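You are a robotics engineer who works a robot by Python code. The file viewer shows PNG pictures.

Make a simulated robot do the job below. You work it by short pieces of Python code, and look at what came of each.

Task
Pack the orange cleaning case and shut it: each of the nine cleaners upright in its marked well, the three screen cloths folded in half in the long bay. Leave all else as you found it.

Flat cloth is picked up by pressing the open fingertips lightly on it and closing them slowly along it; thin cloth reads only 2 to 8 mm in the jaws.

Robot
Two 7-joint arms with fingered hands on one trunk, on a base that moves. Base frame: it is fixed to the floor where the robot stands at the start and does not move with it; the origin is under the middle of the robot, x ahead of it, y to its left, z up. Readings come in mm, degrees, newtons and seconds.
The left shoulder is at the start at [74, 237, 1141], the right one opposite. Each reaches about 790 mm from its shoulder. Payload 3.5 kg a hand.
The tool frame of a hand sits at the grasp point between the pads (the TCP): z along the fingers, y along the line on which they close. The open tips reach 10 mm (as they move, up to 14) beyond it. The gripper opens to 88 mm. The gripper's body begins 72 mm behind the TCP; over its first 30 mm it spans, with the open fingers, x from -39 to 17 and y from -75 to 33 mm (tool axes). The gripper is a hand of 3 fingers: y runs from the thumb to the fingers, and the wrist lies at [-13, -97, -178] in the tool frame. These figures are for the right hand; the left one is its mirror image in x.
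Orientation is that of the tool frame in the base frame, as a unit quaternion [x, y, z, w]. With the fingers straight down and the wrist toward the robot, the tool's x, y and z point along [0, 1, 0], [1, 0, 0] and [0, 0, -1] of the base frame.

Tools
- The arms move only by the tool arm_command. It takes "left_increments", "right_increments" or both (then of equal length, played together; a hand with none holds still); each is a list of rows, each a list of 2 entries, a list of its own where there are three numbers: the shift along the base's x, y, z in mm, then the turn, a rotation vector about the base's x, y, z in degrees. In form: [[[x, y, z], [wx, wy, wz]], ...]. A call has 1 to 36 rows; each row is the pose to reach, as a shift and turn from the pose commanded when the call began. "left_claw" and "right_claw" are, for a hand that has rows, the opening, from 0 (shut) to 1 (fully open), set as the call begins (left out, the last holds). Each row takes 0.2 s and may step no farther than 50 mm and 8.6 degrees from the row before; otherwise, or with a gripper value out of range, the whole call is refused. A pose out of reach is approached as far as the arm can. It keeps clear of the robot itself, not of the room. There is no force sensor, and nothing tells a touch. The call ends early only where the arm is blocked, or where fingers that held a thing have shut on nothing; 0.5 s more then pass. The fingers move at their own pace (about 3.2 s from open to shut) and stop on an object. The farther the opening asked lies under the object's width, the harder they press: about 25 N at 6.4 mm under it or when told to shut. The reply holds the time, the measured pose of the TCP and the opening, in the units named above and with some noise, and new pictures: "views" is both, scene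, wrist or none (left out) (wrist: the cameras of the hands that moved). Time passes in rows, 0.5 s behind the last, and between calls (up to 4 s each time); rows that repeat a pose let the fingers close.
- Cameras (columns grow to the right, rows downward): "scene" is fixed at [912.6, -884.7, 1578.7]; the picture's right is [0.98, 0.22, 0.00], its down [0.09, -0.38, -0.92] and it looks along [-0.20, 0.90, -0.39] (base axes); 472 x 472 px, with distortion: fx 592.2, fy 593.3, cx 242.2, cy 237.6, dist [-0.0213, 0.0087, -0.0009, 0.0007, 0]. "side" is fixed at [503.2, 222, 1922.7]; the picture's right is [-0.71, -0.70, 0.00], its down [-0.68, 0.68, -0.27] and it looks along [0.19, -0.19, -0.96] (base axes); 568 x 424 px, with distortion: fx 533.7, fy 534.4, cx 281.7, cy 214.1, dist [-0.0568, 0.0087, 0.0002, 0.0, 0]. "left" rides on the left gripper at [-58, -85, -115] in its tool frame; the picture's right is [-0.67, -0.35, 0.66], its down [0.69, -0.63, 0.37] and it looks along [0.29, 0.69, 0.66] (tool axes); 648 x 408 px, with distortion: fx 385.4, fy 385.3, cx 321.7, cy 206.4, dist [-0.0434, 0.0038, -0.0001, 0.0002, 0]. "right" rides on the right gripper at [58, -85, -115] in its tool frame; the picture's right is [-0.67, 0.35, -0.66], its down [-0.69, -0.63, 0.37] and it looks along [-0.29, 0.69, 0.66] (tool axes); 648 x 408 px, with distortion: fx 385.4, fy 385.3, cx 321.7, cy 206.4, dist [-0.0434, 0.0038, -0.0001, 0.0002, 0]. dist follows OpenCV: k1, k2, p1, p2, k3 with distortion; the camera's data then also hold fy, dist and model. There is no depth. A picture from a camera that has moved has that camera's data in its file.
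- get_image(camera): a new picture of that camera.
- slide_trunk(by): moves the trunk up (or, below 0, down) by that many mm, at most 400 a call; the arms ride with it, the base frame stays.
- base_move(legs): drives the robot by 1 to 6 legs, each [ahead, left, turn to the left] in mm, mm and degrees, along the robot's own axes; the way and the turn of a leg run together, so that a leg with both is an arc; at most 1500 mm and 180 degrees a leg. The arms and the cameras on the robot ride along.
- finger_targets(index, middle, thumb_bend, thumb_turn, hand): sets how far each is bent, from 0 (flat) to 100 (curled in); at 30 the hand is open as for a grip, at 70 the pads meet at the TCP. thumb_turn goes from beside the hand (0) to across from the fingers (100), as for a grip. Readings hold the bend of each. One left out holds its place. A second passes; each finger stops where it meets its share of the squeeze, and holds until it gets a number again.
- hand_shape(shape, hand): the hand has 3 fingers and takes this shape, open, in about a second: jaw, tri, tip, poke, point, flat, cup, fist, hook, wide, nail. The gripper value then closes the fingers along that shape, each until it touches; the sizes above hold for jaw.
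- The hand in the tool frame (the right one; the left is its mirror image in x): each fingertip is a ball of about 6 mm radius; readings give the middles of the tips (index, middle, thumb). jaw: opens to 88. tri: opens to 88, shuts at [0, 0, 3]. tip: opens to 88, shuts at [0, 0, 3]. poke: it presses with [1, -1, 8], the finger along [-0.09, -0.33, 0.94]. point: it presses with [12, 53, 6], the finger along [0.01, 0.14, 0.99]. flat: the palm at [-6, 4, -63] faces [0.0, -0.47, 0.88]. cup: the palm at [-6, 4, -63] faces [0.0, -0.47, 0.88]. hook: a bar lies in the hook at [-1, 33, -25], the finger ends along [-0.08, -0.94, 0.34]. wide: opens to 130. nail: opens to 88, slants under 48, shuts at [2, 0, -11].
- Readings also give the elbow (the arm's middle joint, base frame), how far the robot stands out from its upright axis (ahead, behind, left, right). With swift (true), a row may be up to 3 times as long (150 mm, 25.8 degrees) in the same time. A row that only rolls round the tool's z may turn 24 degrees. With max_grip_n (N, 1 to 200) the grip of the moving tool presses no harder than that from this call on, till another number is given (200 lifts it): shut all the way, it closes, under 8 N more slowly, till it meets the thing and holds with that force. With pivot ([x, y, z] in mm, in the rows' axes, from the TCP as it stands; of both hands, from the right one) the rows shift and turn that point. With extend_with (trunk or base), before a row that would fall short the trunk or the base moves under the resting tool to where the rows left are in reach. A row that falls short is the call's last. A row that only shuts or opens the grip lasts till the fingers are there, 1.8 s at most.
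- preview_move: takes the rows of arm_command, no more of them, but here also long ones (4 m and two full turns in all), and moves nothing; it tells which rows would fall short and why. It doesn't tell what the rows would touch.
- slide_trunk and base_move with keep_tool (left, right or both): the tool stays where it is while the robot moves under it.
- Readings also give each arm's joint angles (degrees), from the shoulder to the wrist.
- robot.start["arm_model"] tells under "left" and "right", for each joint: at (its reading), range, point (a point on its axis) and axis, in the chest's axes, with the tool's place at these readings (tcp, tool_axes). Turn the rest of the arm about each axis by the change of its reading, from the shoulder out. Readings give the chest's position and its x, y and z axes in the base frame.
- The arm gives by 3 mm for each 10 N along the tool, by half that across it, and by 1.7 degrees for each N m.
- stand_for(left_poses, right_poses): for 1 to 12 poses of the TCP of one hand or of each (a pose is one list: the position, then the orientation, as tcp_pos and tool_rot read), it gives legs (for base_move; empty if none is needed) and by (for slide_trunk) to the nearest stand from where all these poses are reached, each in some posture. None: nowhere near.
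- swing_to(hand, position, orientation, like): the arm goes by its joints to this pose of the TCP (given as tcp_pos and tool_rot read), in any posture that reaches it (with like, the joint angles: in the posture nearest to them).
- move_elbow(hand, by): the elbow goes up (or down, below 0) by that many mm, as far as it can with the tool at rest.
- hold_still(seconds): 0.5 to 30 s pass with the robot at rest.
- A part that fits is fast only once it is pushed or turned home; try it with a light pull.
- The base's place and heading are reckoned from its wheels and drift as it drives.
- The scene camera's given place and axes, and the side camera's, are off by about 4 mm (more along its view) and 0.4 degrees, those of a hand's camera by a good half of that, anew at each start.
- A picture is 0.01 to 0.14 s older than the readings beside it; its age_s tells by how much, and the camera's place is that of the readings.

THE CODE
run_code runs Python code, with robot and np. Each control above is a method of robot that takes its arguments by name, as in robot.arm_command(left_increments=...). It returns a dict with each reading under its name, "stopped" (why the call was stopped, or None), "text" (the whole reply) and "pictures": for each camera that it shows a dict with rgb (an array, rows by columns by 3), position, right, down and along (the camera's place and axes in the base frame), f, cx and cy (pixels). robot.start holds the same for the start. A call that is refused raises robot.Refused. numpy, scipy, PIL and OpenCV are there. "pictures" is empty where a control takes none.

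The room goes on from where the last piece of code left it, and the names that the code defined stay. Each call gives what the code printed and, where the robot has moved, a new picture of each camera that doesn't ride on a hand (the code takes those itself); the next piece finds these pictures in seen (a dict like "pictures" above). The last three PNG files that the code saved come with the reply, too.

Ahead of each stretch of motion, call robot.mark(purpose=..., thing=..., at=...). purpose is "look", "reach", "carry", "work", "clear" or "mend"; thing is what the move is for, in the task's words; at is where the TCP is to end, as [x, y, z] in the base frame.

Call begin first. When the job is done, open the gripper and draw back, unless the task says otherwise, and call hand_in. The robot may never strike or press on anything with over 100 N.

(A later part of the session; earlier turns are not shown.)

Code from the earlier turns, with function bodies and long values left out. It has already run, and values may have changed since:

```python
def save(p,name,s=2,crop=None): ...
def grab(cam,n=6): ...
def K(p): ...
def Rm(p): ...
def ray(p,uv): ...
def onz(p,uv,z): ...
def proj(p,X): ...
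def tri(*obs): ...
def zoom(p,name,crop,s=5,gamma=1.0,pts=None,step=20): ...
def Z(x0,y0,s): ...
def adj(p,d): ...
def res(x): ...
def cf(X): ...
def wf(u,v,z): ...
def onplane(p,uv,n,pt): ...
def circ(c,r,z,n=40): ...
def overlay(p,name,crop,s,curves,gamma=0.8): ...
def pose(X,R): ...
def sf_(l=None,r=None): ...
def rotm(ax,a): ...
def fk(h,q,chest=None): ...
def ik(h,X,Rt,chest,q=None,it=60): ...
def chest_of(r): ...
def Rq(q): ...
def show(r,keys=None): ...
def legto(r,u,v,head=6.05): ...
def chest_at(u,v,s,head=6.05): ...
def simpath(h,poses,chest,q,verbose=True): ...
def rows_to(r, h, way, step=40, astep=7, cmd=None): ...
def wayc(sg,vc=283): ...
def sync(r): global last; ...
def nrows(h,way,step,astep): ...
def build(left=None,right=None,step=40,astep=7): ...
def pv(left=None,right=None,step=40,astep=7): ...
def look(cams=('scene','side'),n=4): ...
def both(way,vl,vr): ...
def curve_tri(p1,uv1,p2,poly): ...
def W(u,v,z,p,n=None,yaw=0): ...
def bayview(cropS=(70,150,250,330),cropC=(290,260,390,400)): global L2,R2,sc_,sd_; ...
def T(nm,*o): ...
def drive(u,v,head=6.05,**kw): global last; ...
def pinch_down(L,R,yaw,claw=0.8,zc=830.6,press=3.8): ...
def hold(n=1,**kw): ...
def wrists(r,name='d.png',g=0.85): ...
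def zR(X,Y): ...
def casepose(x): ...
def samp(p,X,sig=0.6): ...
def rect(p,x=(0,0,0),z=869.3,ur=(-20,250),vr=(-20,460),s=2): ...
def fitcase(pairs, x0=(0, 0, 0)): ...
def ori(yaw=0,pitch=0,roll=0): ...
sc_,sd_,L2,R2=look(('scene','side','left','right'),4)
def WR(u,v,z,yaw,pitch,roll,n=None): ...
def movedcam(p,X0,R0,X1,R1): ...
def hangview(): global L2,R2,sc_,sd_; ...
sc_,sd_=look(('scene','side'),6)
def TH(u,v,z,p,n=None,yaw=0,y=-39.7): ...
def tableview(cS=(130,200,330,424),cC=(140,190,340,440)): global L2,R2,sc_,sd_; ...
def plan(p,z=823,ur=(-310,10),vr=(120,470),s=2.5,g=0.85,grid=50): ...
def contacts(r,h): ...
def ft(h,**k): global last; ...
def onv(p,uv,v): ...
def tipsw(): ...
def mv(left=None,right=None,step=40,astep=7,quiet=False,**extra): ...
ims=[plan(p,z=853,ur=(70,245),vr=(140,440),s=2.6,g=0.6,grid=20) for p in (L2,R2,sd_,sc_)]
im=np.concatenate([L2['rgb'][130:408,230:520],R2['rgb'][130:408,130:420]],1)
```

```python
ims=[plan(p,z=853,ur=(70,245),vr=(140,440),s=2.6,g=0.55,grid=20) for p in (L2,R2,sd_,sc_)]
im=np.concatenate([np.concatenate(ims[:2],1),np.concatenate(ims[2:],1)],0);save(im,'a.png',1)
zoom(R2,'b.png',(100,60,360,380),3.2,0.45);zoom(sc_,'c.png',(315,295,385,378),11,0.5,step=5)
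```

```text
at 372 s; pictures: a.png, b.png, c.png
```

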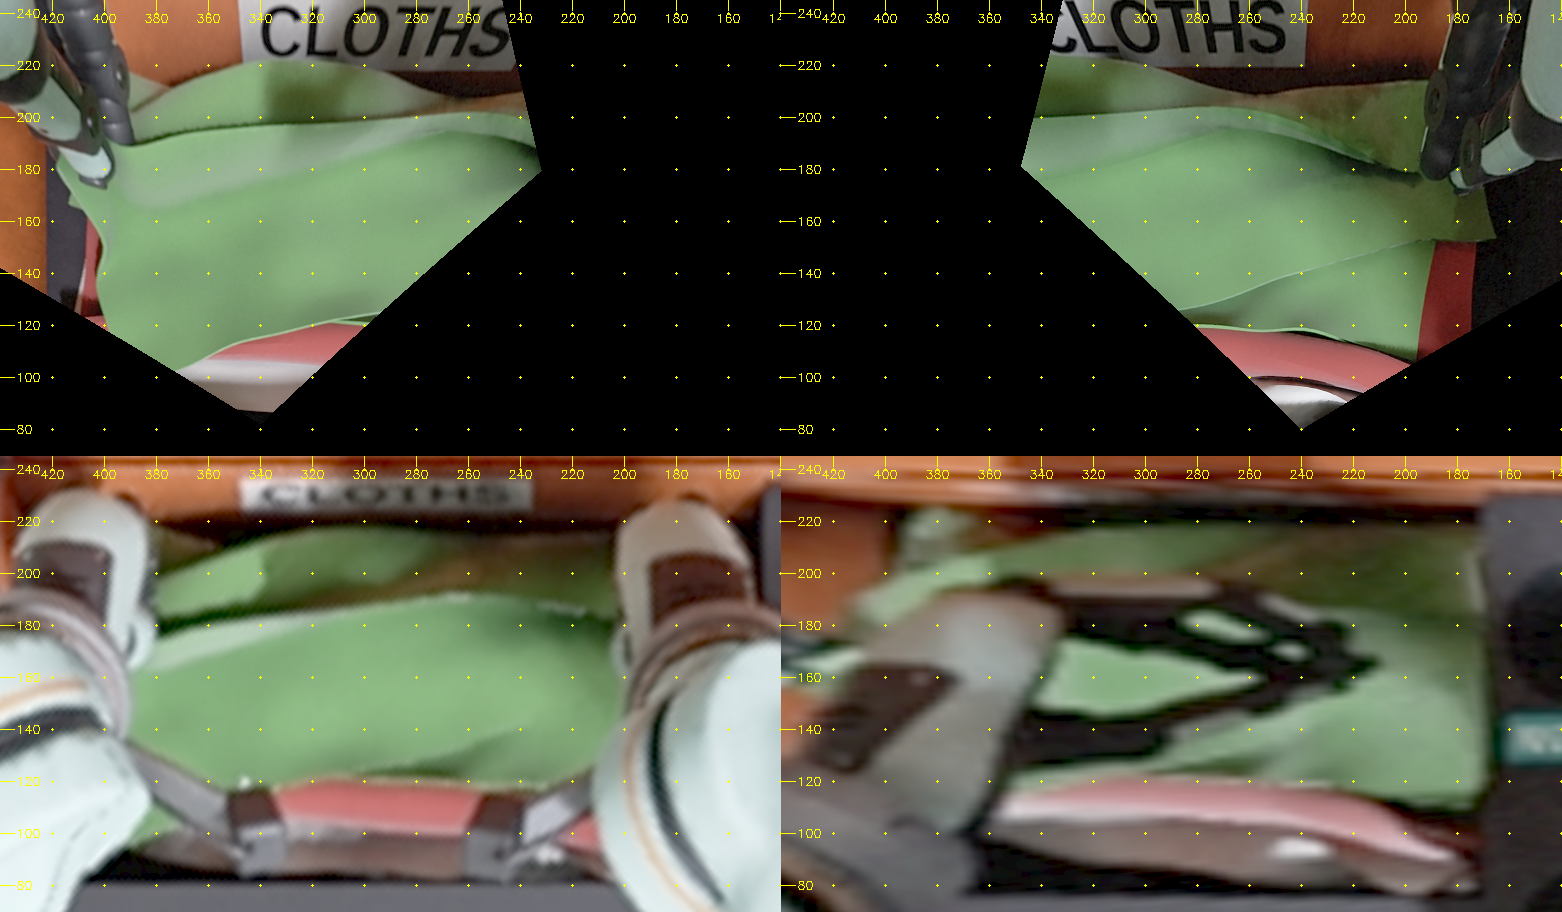

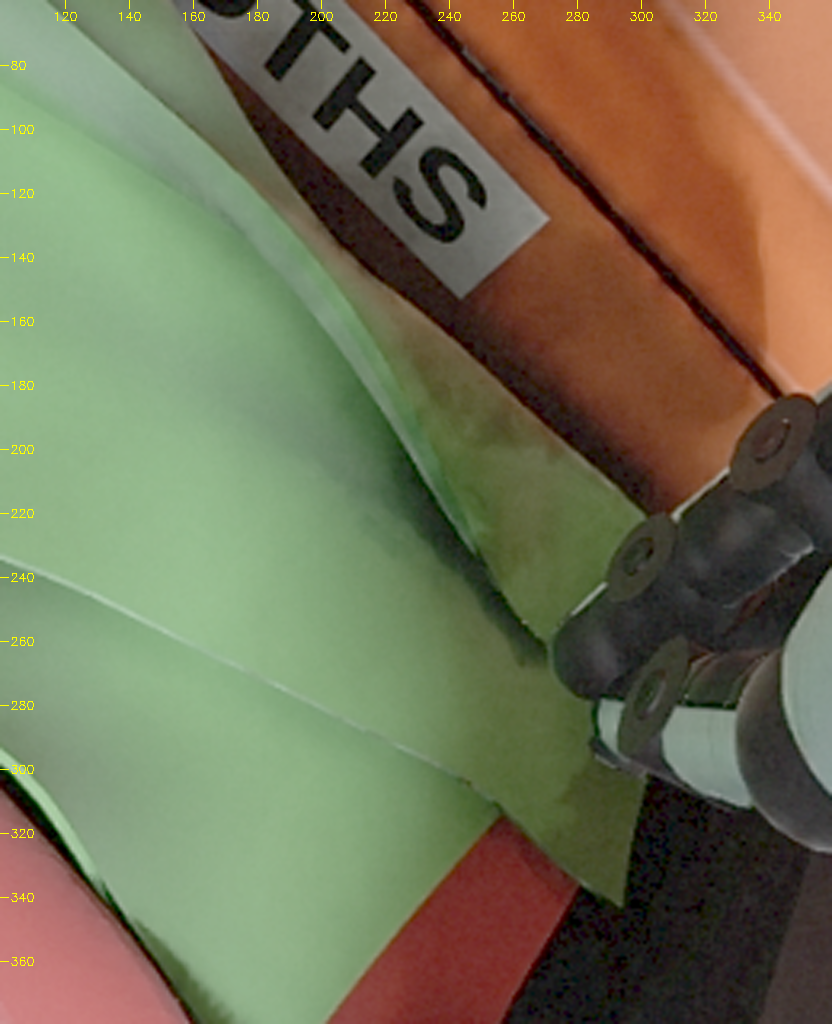

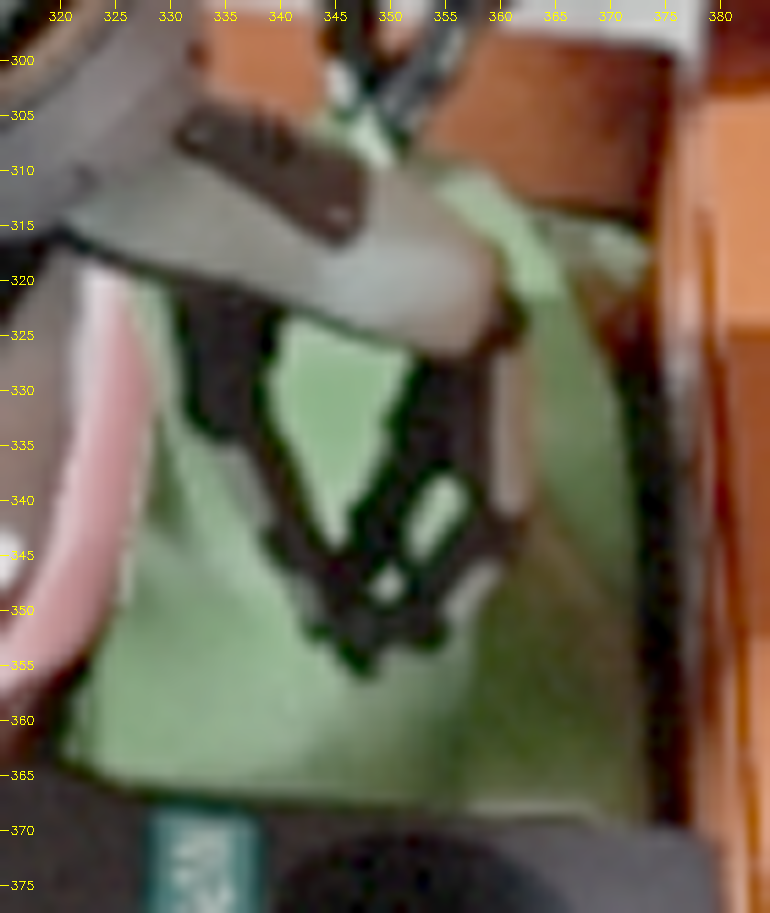

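```python
r=mv([W(158,384,915,4,5,yaw=-2)],[W(170,186,890,3,5,yaw=1)],right_claw=0.3)
bayview(cropC=(280,270,390,390))
ims=[plan(p,z=853,ur=(70,245),vr=(140,440),s=2.6,g=0.55,grid=20) for p in (L2,R2,sd_,sc_)]
im=np.concatenate([np.concatenate(ims[:2],1),np.concatenate(ims[2:],1)],0);save(im,'b.png',1)
```

```text
left t 373.1 at [158.  384.9 914.4] err [-0.1  0.9 -0.6] rot [-0.   0.1 -0. ] w 0.0 tips [[-5.1, 7.1, 3.9], [7.5, 2.9, 3.9], [0.1, -0.1, 2.9]] q [ 89.  24. -34.  50.  60. -85.  53.]
right t 373.1 at [169.6 186.4 890. ] err [-0.4  0.4  0. ] rot [ 0.1  0.3 -0. ] w 27.3 tips [[5.1, 18.7, 4.1], [-8.9, 19.0, 2.7], [0.1, -20.1, 1.8]] q [ 113.   32. -106.   49. -106.   54. -143.]
at 373 s; pictures: scene, side, a.png, c.png, b.png
```

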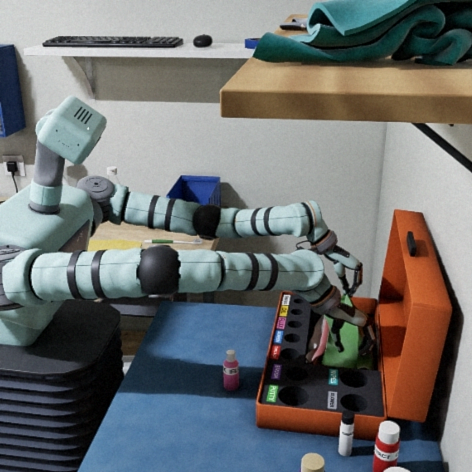

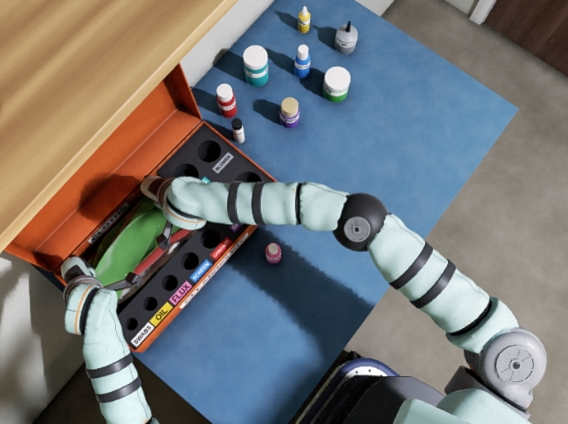

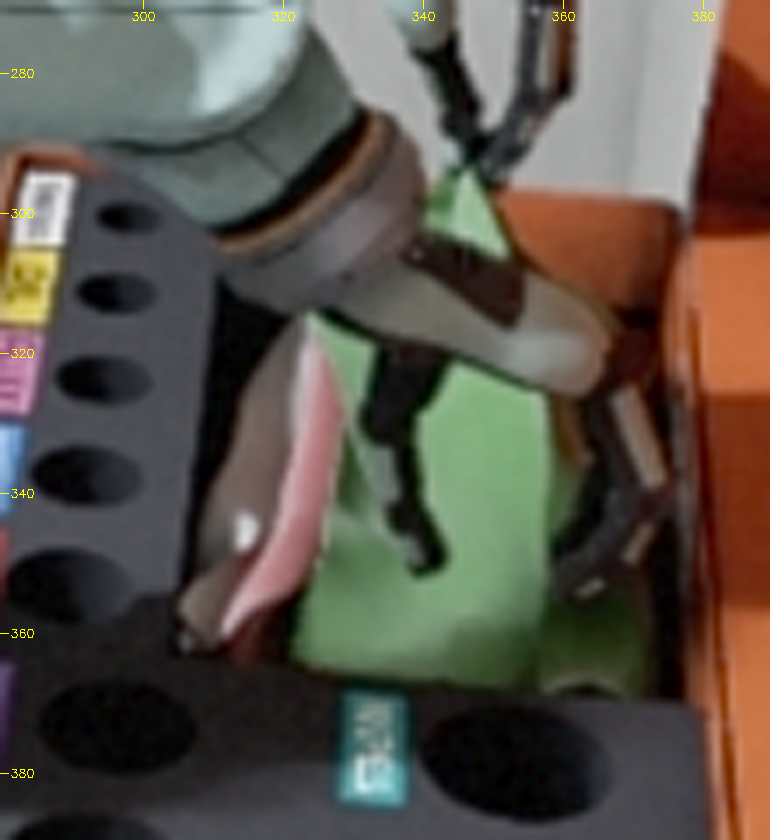

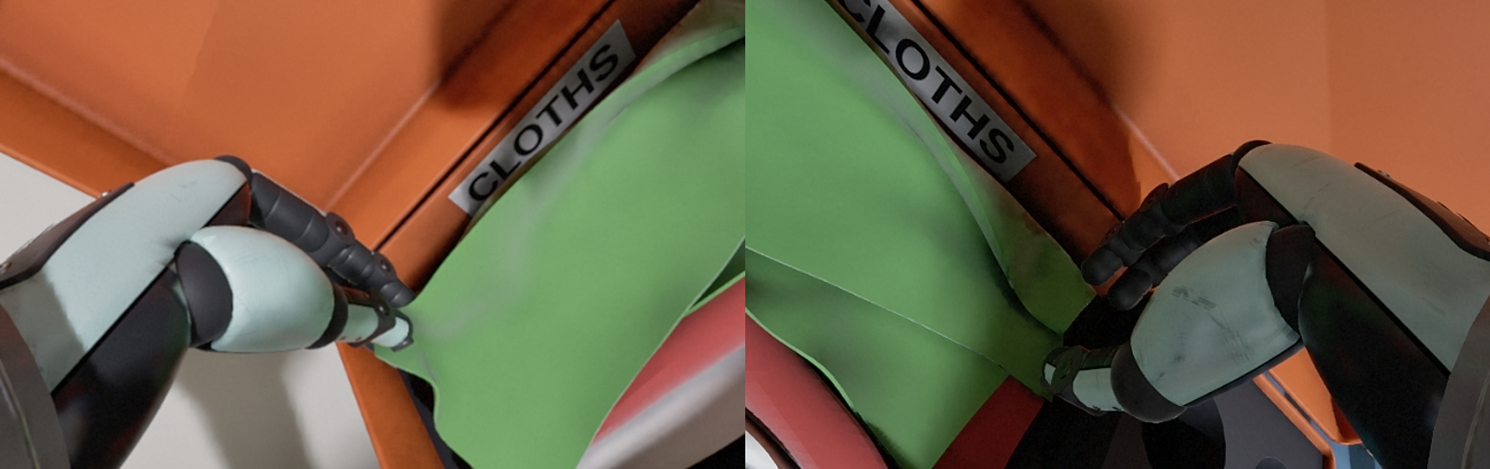

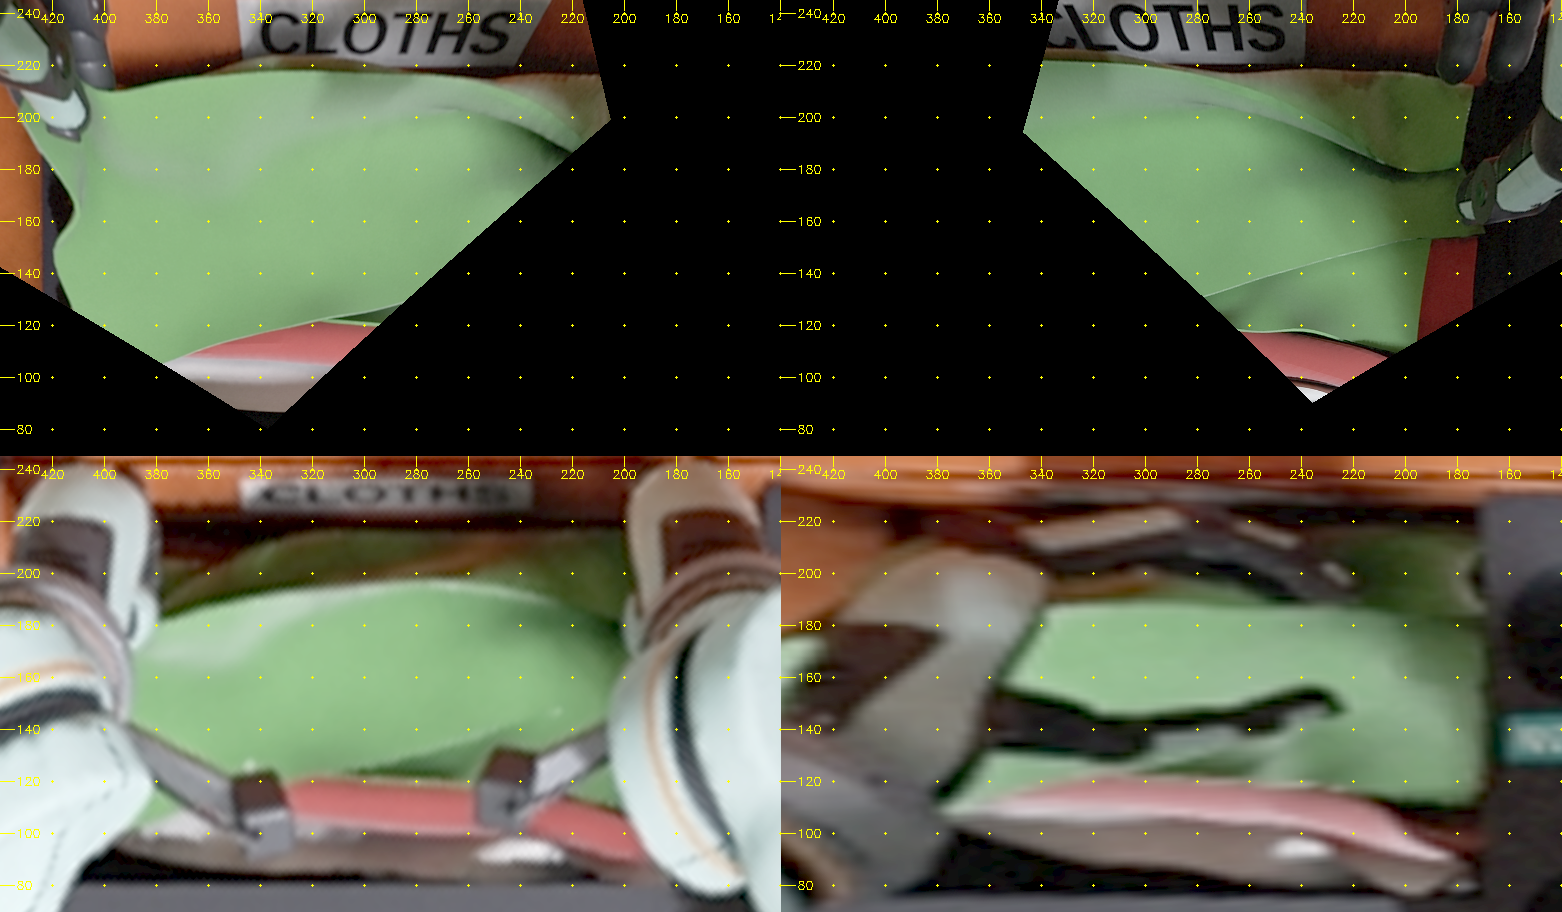

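```python
r=mv(None,[W(182,218,884,3,2,yaw=3),W(184,222,859.5,3,3,yaw=3)],right_claw=0.23)
tipsw()
r=mv(None,[W(184,222,859.5,3,6,yaw=3)],right_claw=0)
r=mv([W(155,384,917,4,2,yaw=-2),W(150,385,920,4,2,yaw=-2)],[W(179,221,874,3,2,yaw=3),W(168,219,896,3,2,yaw=3)])
bayview(cropC=(280,270,390,390))
```

```text
right t 375.3 at [183.1 222.1 860.3] err [-0.9  0.1  0.8] rot [ 0.2  0.  -0.2] w 20.3 tips [[5.0, 15.6, 2.8], [-8.8, 16.4, 4.4], [-0.3, -16.8, 2.1]] q [ 108.   21. -103.   31. -102.   53. -152.]
left [[164.9, 379.6, 911.2], [161.2, 392.3, 910.9], [157.9, 385.0, 911.7]]
right [[198.6, 227.9, 858.3], [200.1, 214.2, 856.7], [166.5, 221.0, 857.3]]
right t 377.2 at [183.1 222.1 859.9] err [-0.9  0.1  0.4] rot [ 0.3  0.1 -0.1] w 0.0 tips [[5.0, -0.1, 2.0], [-9.0, -0.5, 3.2], [-0.8, 1.0, 1.3]] q [ 108.   21. -103.   31. -102.   53. -152.]
left t 379.2 at [149.3 385.5 919.5] err [-0.7  0.5 -0.5] rot [-0.   0.1 -0. ] w 0.0 tips [[-5.1, 7.1, 3.9], [7.5, 2.9, 3.9], [0.1, -0.1, 2.9]] q [ 88.  25. -33.  55.  61. -88.  56.]
right t 379.2 at [166.9 219.3 896.6] err [-1.1  0.3  0.6] rot [ 0.3  0.1 -0.1] w 0.0 tips [[6.8, 2.2, 3.8], [-10.5, 2.6, 3.7], [-0.7, -1.3, 2.0]] q [ 114.   28. -105.   45. -105.   55. -145.]
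at 379 s; pictures: scene, side, b.png, a.png, c.png
```

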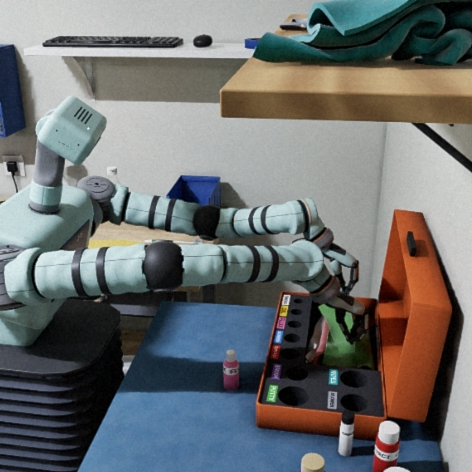

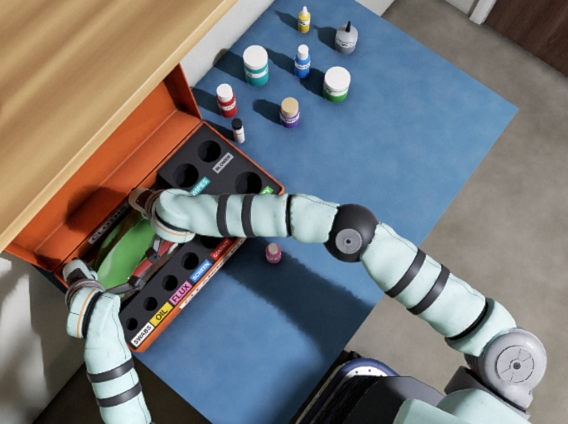

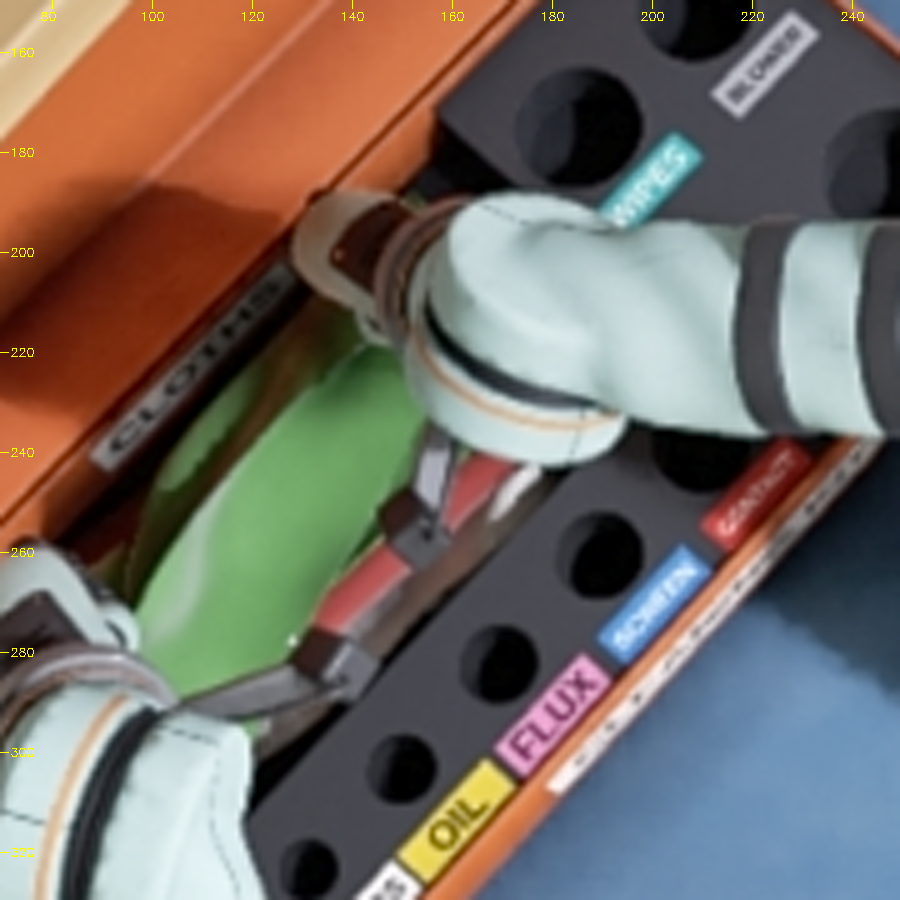

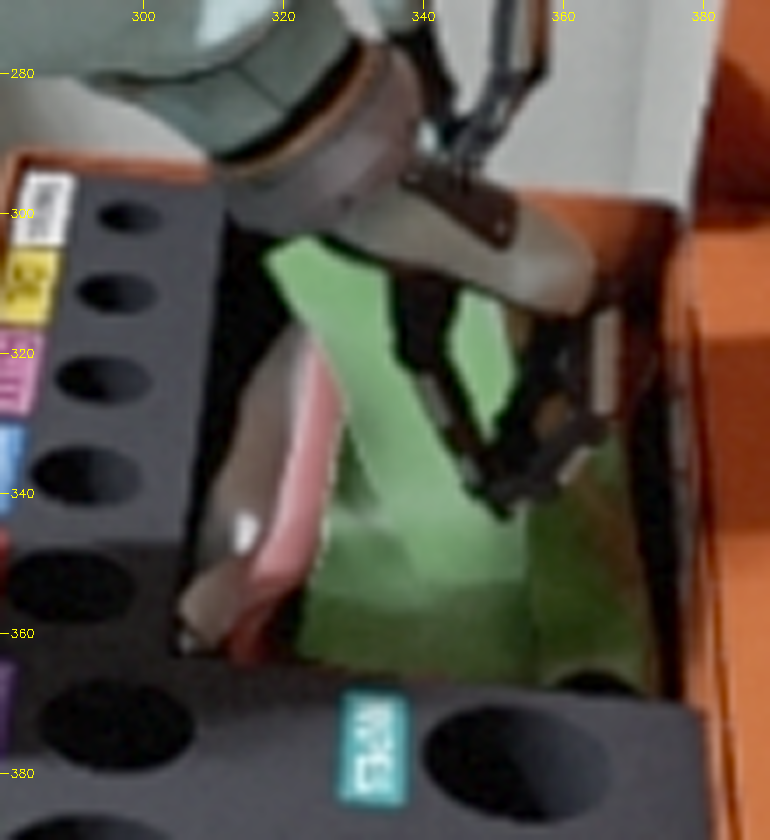

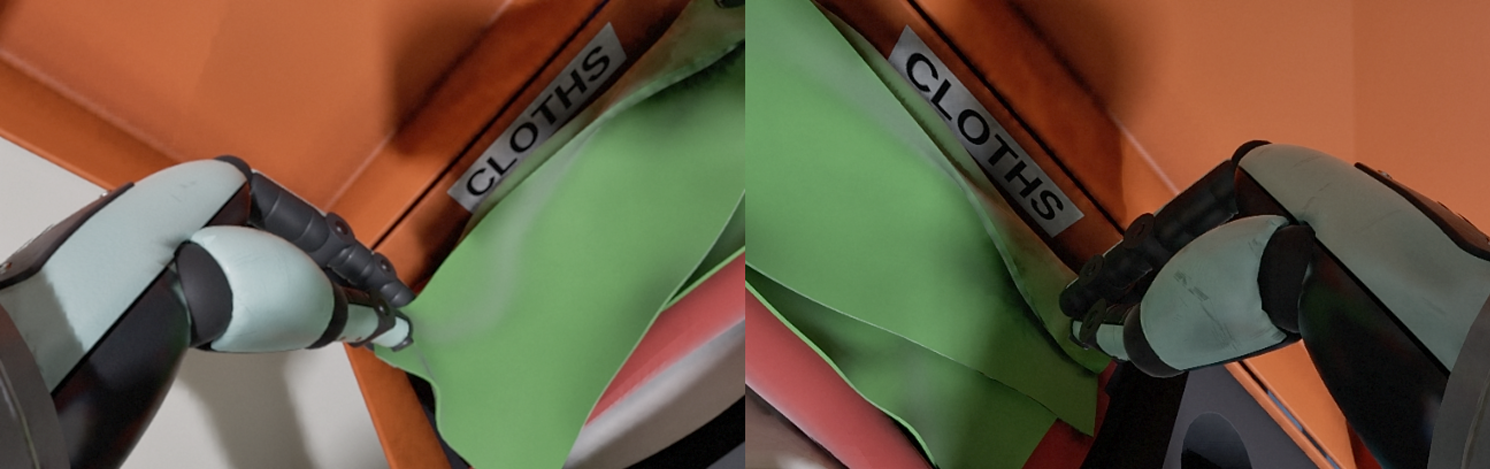

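```python
ft('right',index=50,middle=50,thumb_bend=68)
r=mv([W(155,384,912,4,3,yaw=-2),W(158,384,905,4,2,yaw=-2)],[W(174,205,868,3,3,yaw=1),W(174.5,203,853,2,2,yaw=1)])
tipsw()
ft('right',thumb_bend=81)
tipsw()
bayview(cropC=(280,270,390,390))
zoom(R2,'b.png',(180,130,420,400),3.6,0.45);zoom(sc_,'a.png',(325,325,385,378),14,0.5,step=5)
```

```text
right None [51.0, 50.0, 68.0, 100.0] [[5.2, 27.9, 2.6], [-8.7, 27.9, 2.6], [-1.4, -9.1, 2.5]] [166.8 219.3 896.6] [-1.2  0.3  0.6]
left t 381.9 at [157.8 385.1 905. ] err [-0.3  1.1  0. ] rot [-0.   0.1 -0. ] w 0.0 tips [[-5.1, 7.1, 3.9], [7.5, 2.9, 3.9], [0.1, -0.1, 2.9]] q [ 88.  24. -34.  51.  59. -84.  53.]
right t 381.9 at [174.1 202.9 852.8] err [-0.4 -0.1 -0.2] rot [ 0.3 -0.   0.1] w 22.2 tips [[5.2, 27.9, 2.6], [-8.7, 27.9, 2.6], [-1.4, -9.1, 2.5]] q [ 109.   26. -105.   41. -105.   52. -145.]
left [[165.0, 379.8, 901.6], [161.2, 392.5, 901.3], [157.9, 385.2, 902.1]]
right [[201.9, 208.7, 851.2], [202.2, 194.8, 851.1], [165.1, 201.3, 850.0]]
right None [50.0, 50.0, 82.0, 100.0] [[5.2, 27.9, 2.6], [-8.7, 27.9, 2.6], [3.0, 9.6, -5.7]] [174.  202.7 853.1] [-0.5 -0.3  0.1]
left [[164.8, 379.5, 901.0], [161.1, 392.2, 900.7], [157.8, 384.9, 901.5]]
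right [[201.8, 208.5, 851.5], [202.1, 194.6, 851.4], [183.3, 205.9, 859.2]]
at 383 s; pictures: scene, side, c.png, b.png, a.png
```

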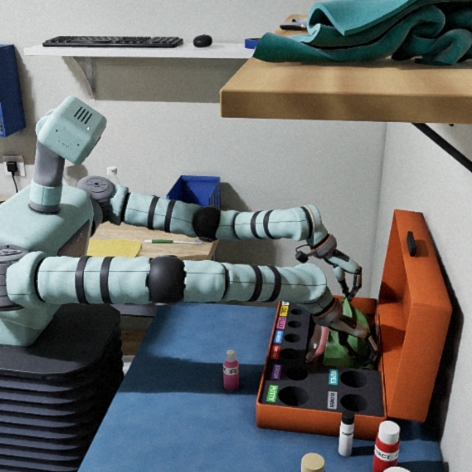

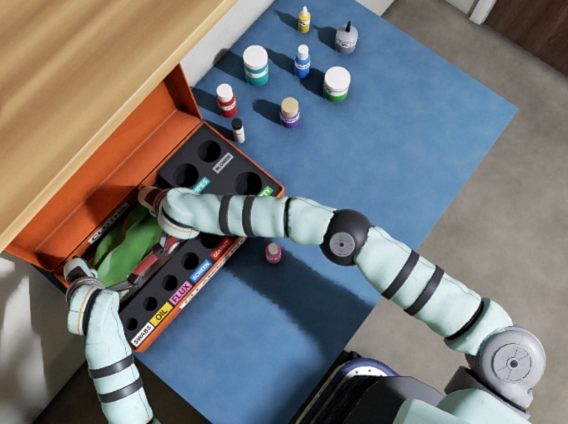

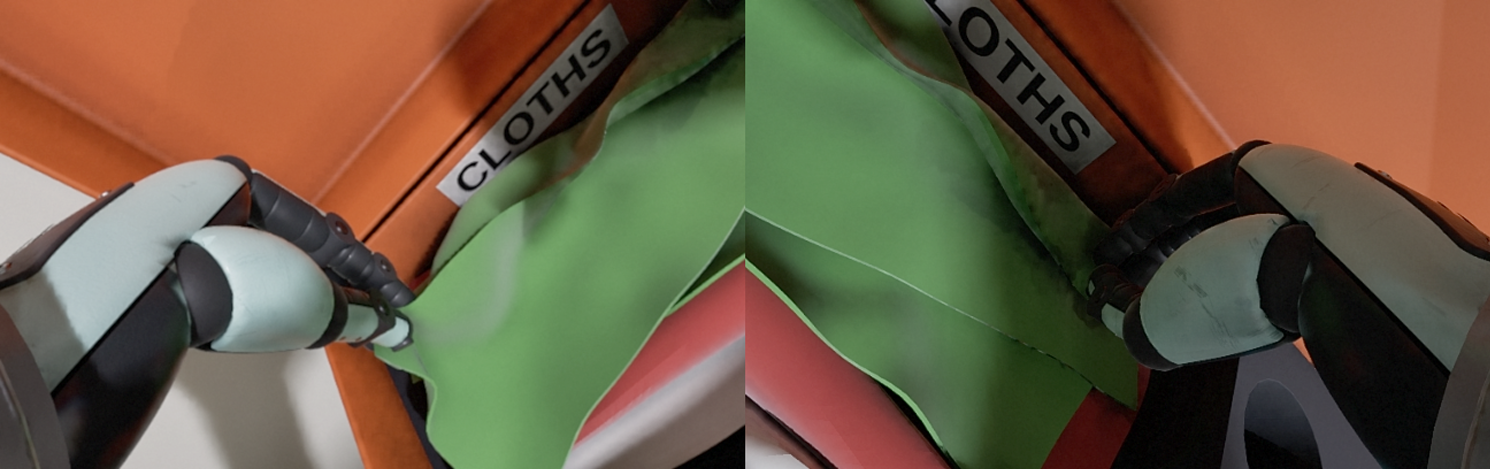

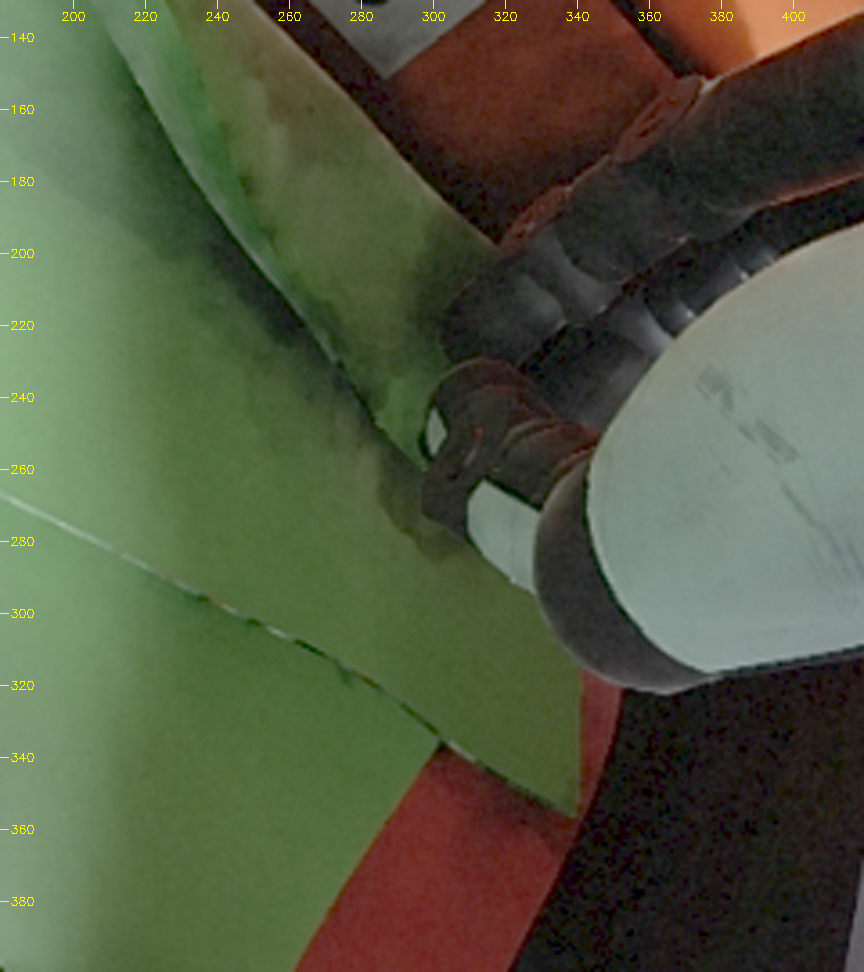

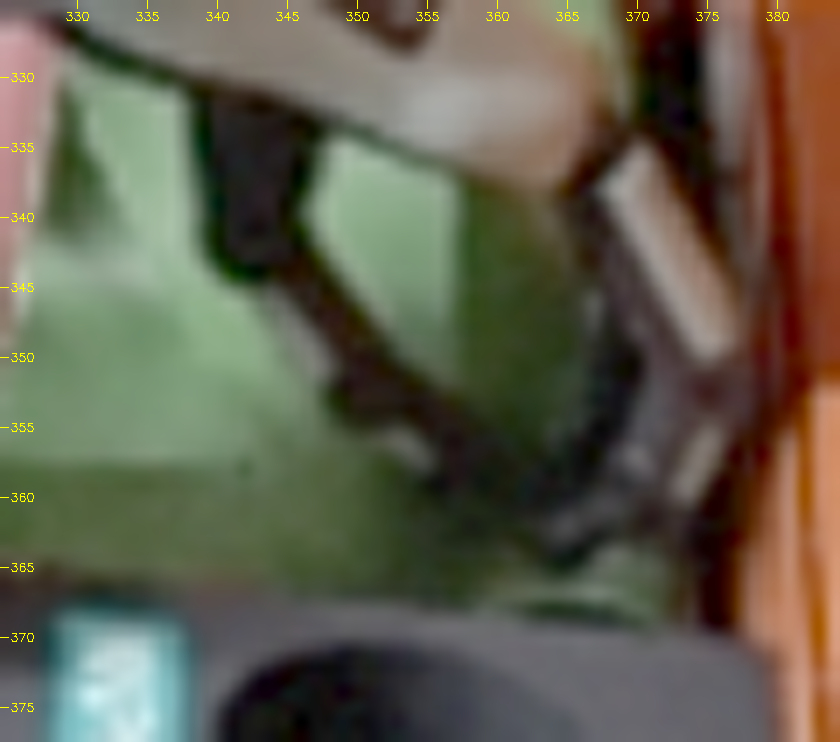

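```python
r=mv([W(150,384,915,4,1,yaw=-2),W(135,383,945,5,2,yaw=-2),W(112,380,975,6,3,yaw=-2)],[W(173,202,868,2,1,yaw=1),W(168,190,895,2,2,yaw=1),W(165,180,905,2,3,yaw=1)],right_claw=0.45)
bayview(cropC=(280,270,390,390))
ims=[plan(p,z=853,ur=(70,245),vr=(140,440),s=2.6,g=0.55,grid=20) for p in (L2,R2,sd_,sc_)]
im=np.concatenate([np.concatenate(ims[:2],1),np.concatenate(ims[2:],1)],0);save(im,'b.png',1)
```

```text
left t 384.5 at [111.6 380.6 974.5] err [-0.5  0.6 -0.5] rot [ 0.3  0.1 -0. ] w 0.0 tips [[-5.1, 7.1, 3.9], [7.5, 2.9, 3.9], [0.1, -0.1, 2.9]] q [  88.   30.  -32.   71.   67. -103.   67.]
right t 384.5 at [163.9 179.9 905.2] err [-1.1 -0.1  0.2] rot [ 0.3 -0.   0.1] w 37.4 tips [[4.9, 25.6, 2.6], [-9.5, 26.4, 3.2], [0.2, -27.0, 2.8]] q [ 115.   35. -106.   52. -105.   56. -144.]
at 385 s; pictures: scene, side, a.png, c.png, b.png
```

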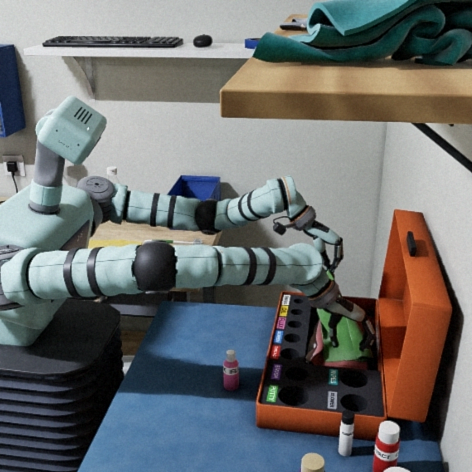

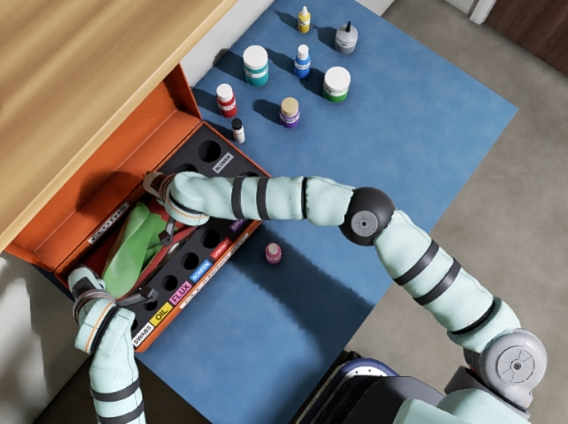

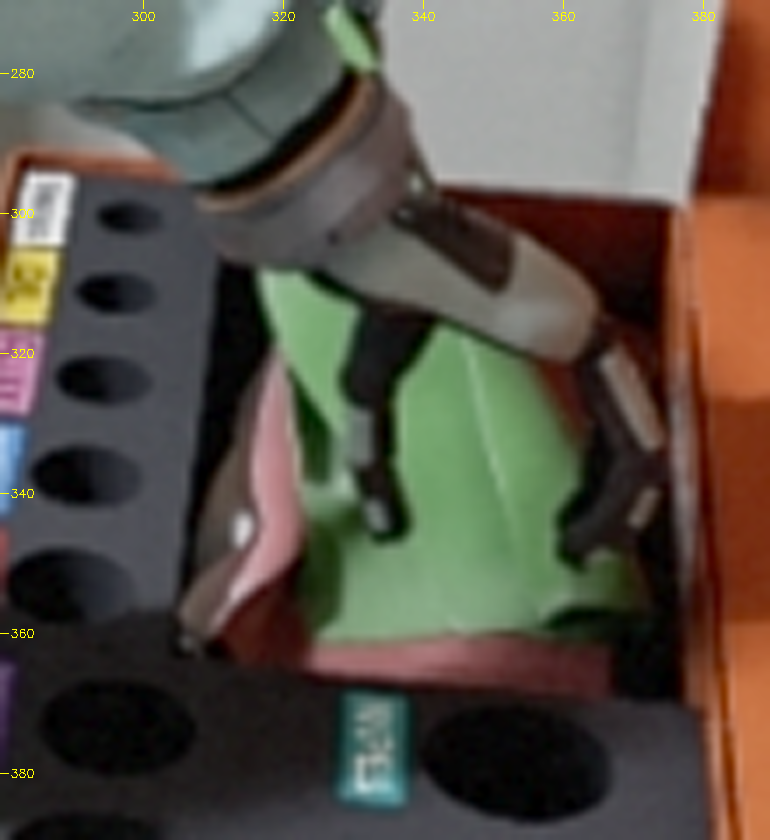

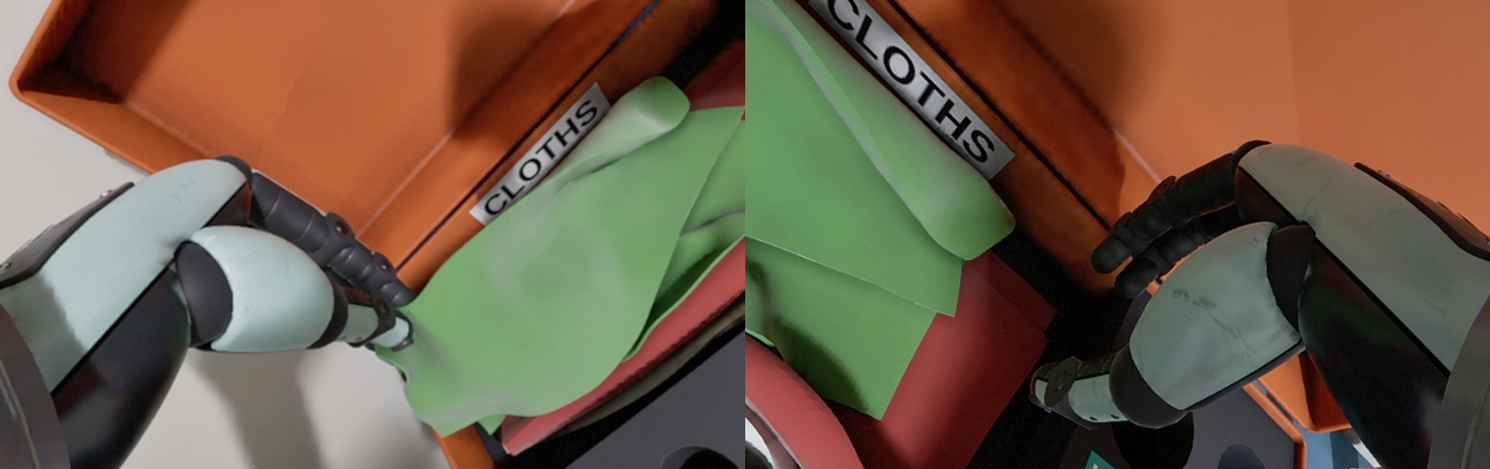

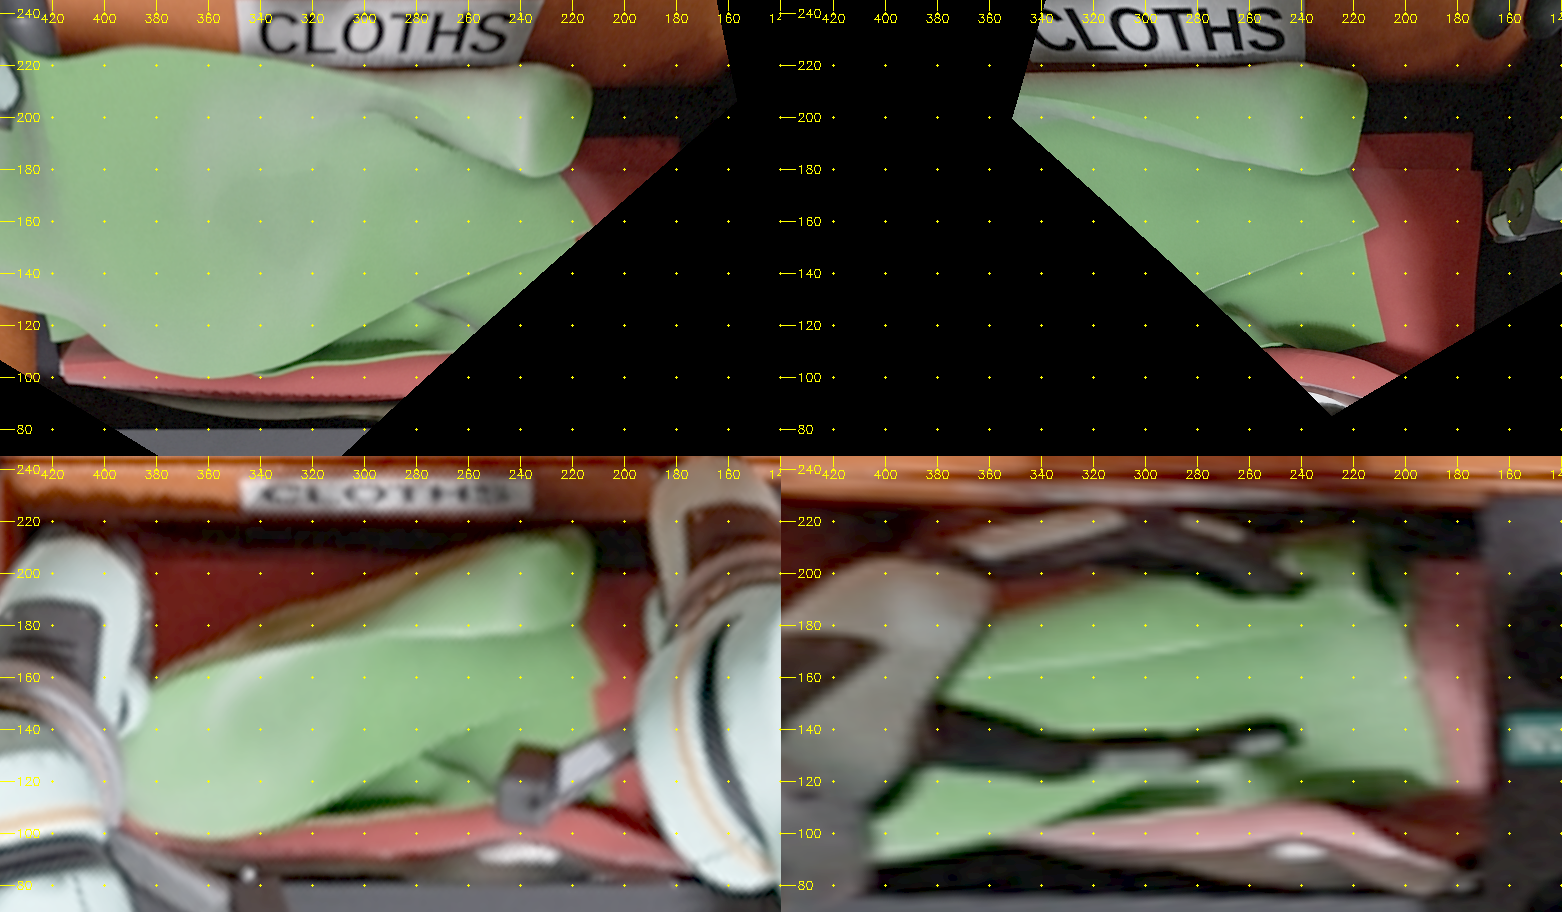

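```python
r=mv([W(78,380,992,7,4,yaw=-4)],[W(165,200,900,2,4,yaw=8)])
bayview(cropC=(280,270,390,390))
ims=[plan(p,z=853,ur=(70,245),vr=(140,440),s=2.6,g=0.55,grid=20) for p in (L2,R2,sd_,sc_)]
im=np.concatenate([np.concatenate(ims[:2],1),np.concatenate(ims[2:],1)],0);save(im,'b.png',1)
```

```text
left t 386.5 at [ 77.  380.9 991.5] err [-1.   0.9 -0.5] rot [0.  0.  0.1] w 0.0 tips [[-5.1, 7.1, 3.9], [10.1, 2.2, 3.0], [1.4, -0.8, 3.3]] q [  85.   33.  -30.   83.   73. -111.   74.]
right t 386.5 at [164.2 199.8 900.4] err [-0.8 -0.3  0.4] rot [0.2 0.5 0.1] w 37.4 tips [[4.9, 25.6, 2.6], [-9.5, 26.4, 3.2], [0.2, -27.0, 2.8]] q [ 113.   33. -103.   48. -102.   54. -154.]
at 387 s; pictures: scene, side, a.png, c.png, b.png
```

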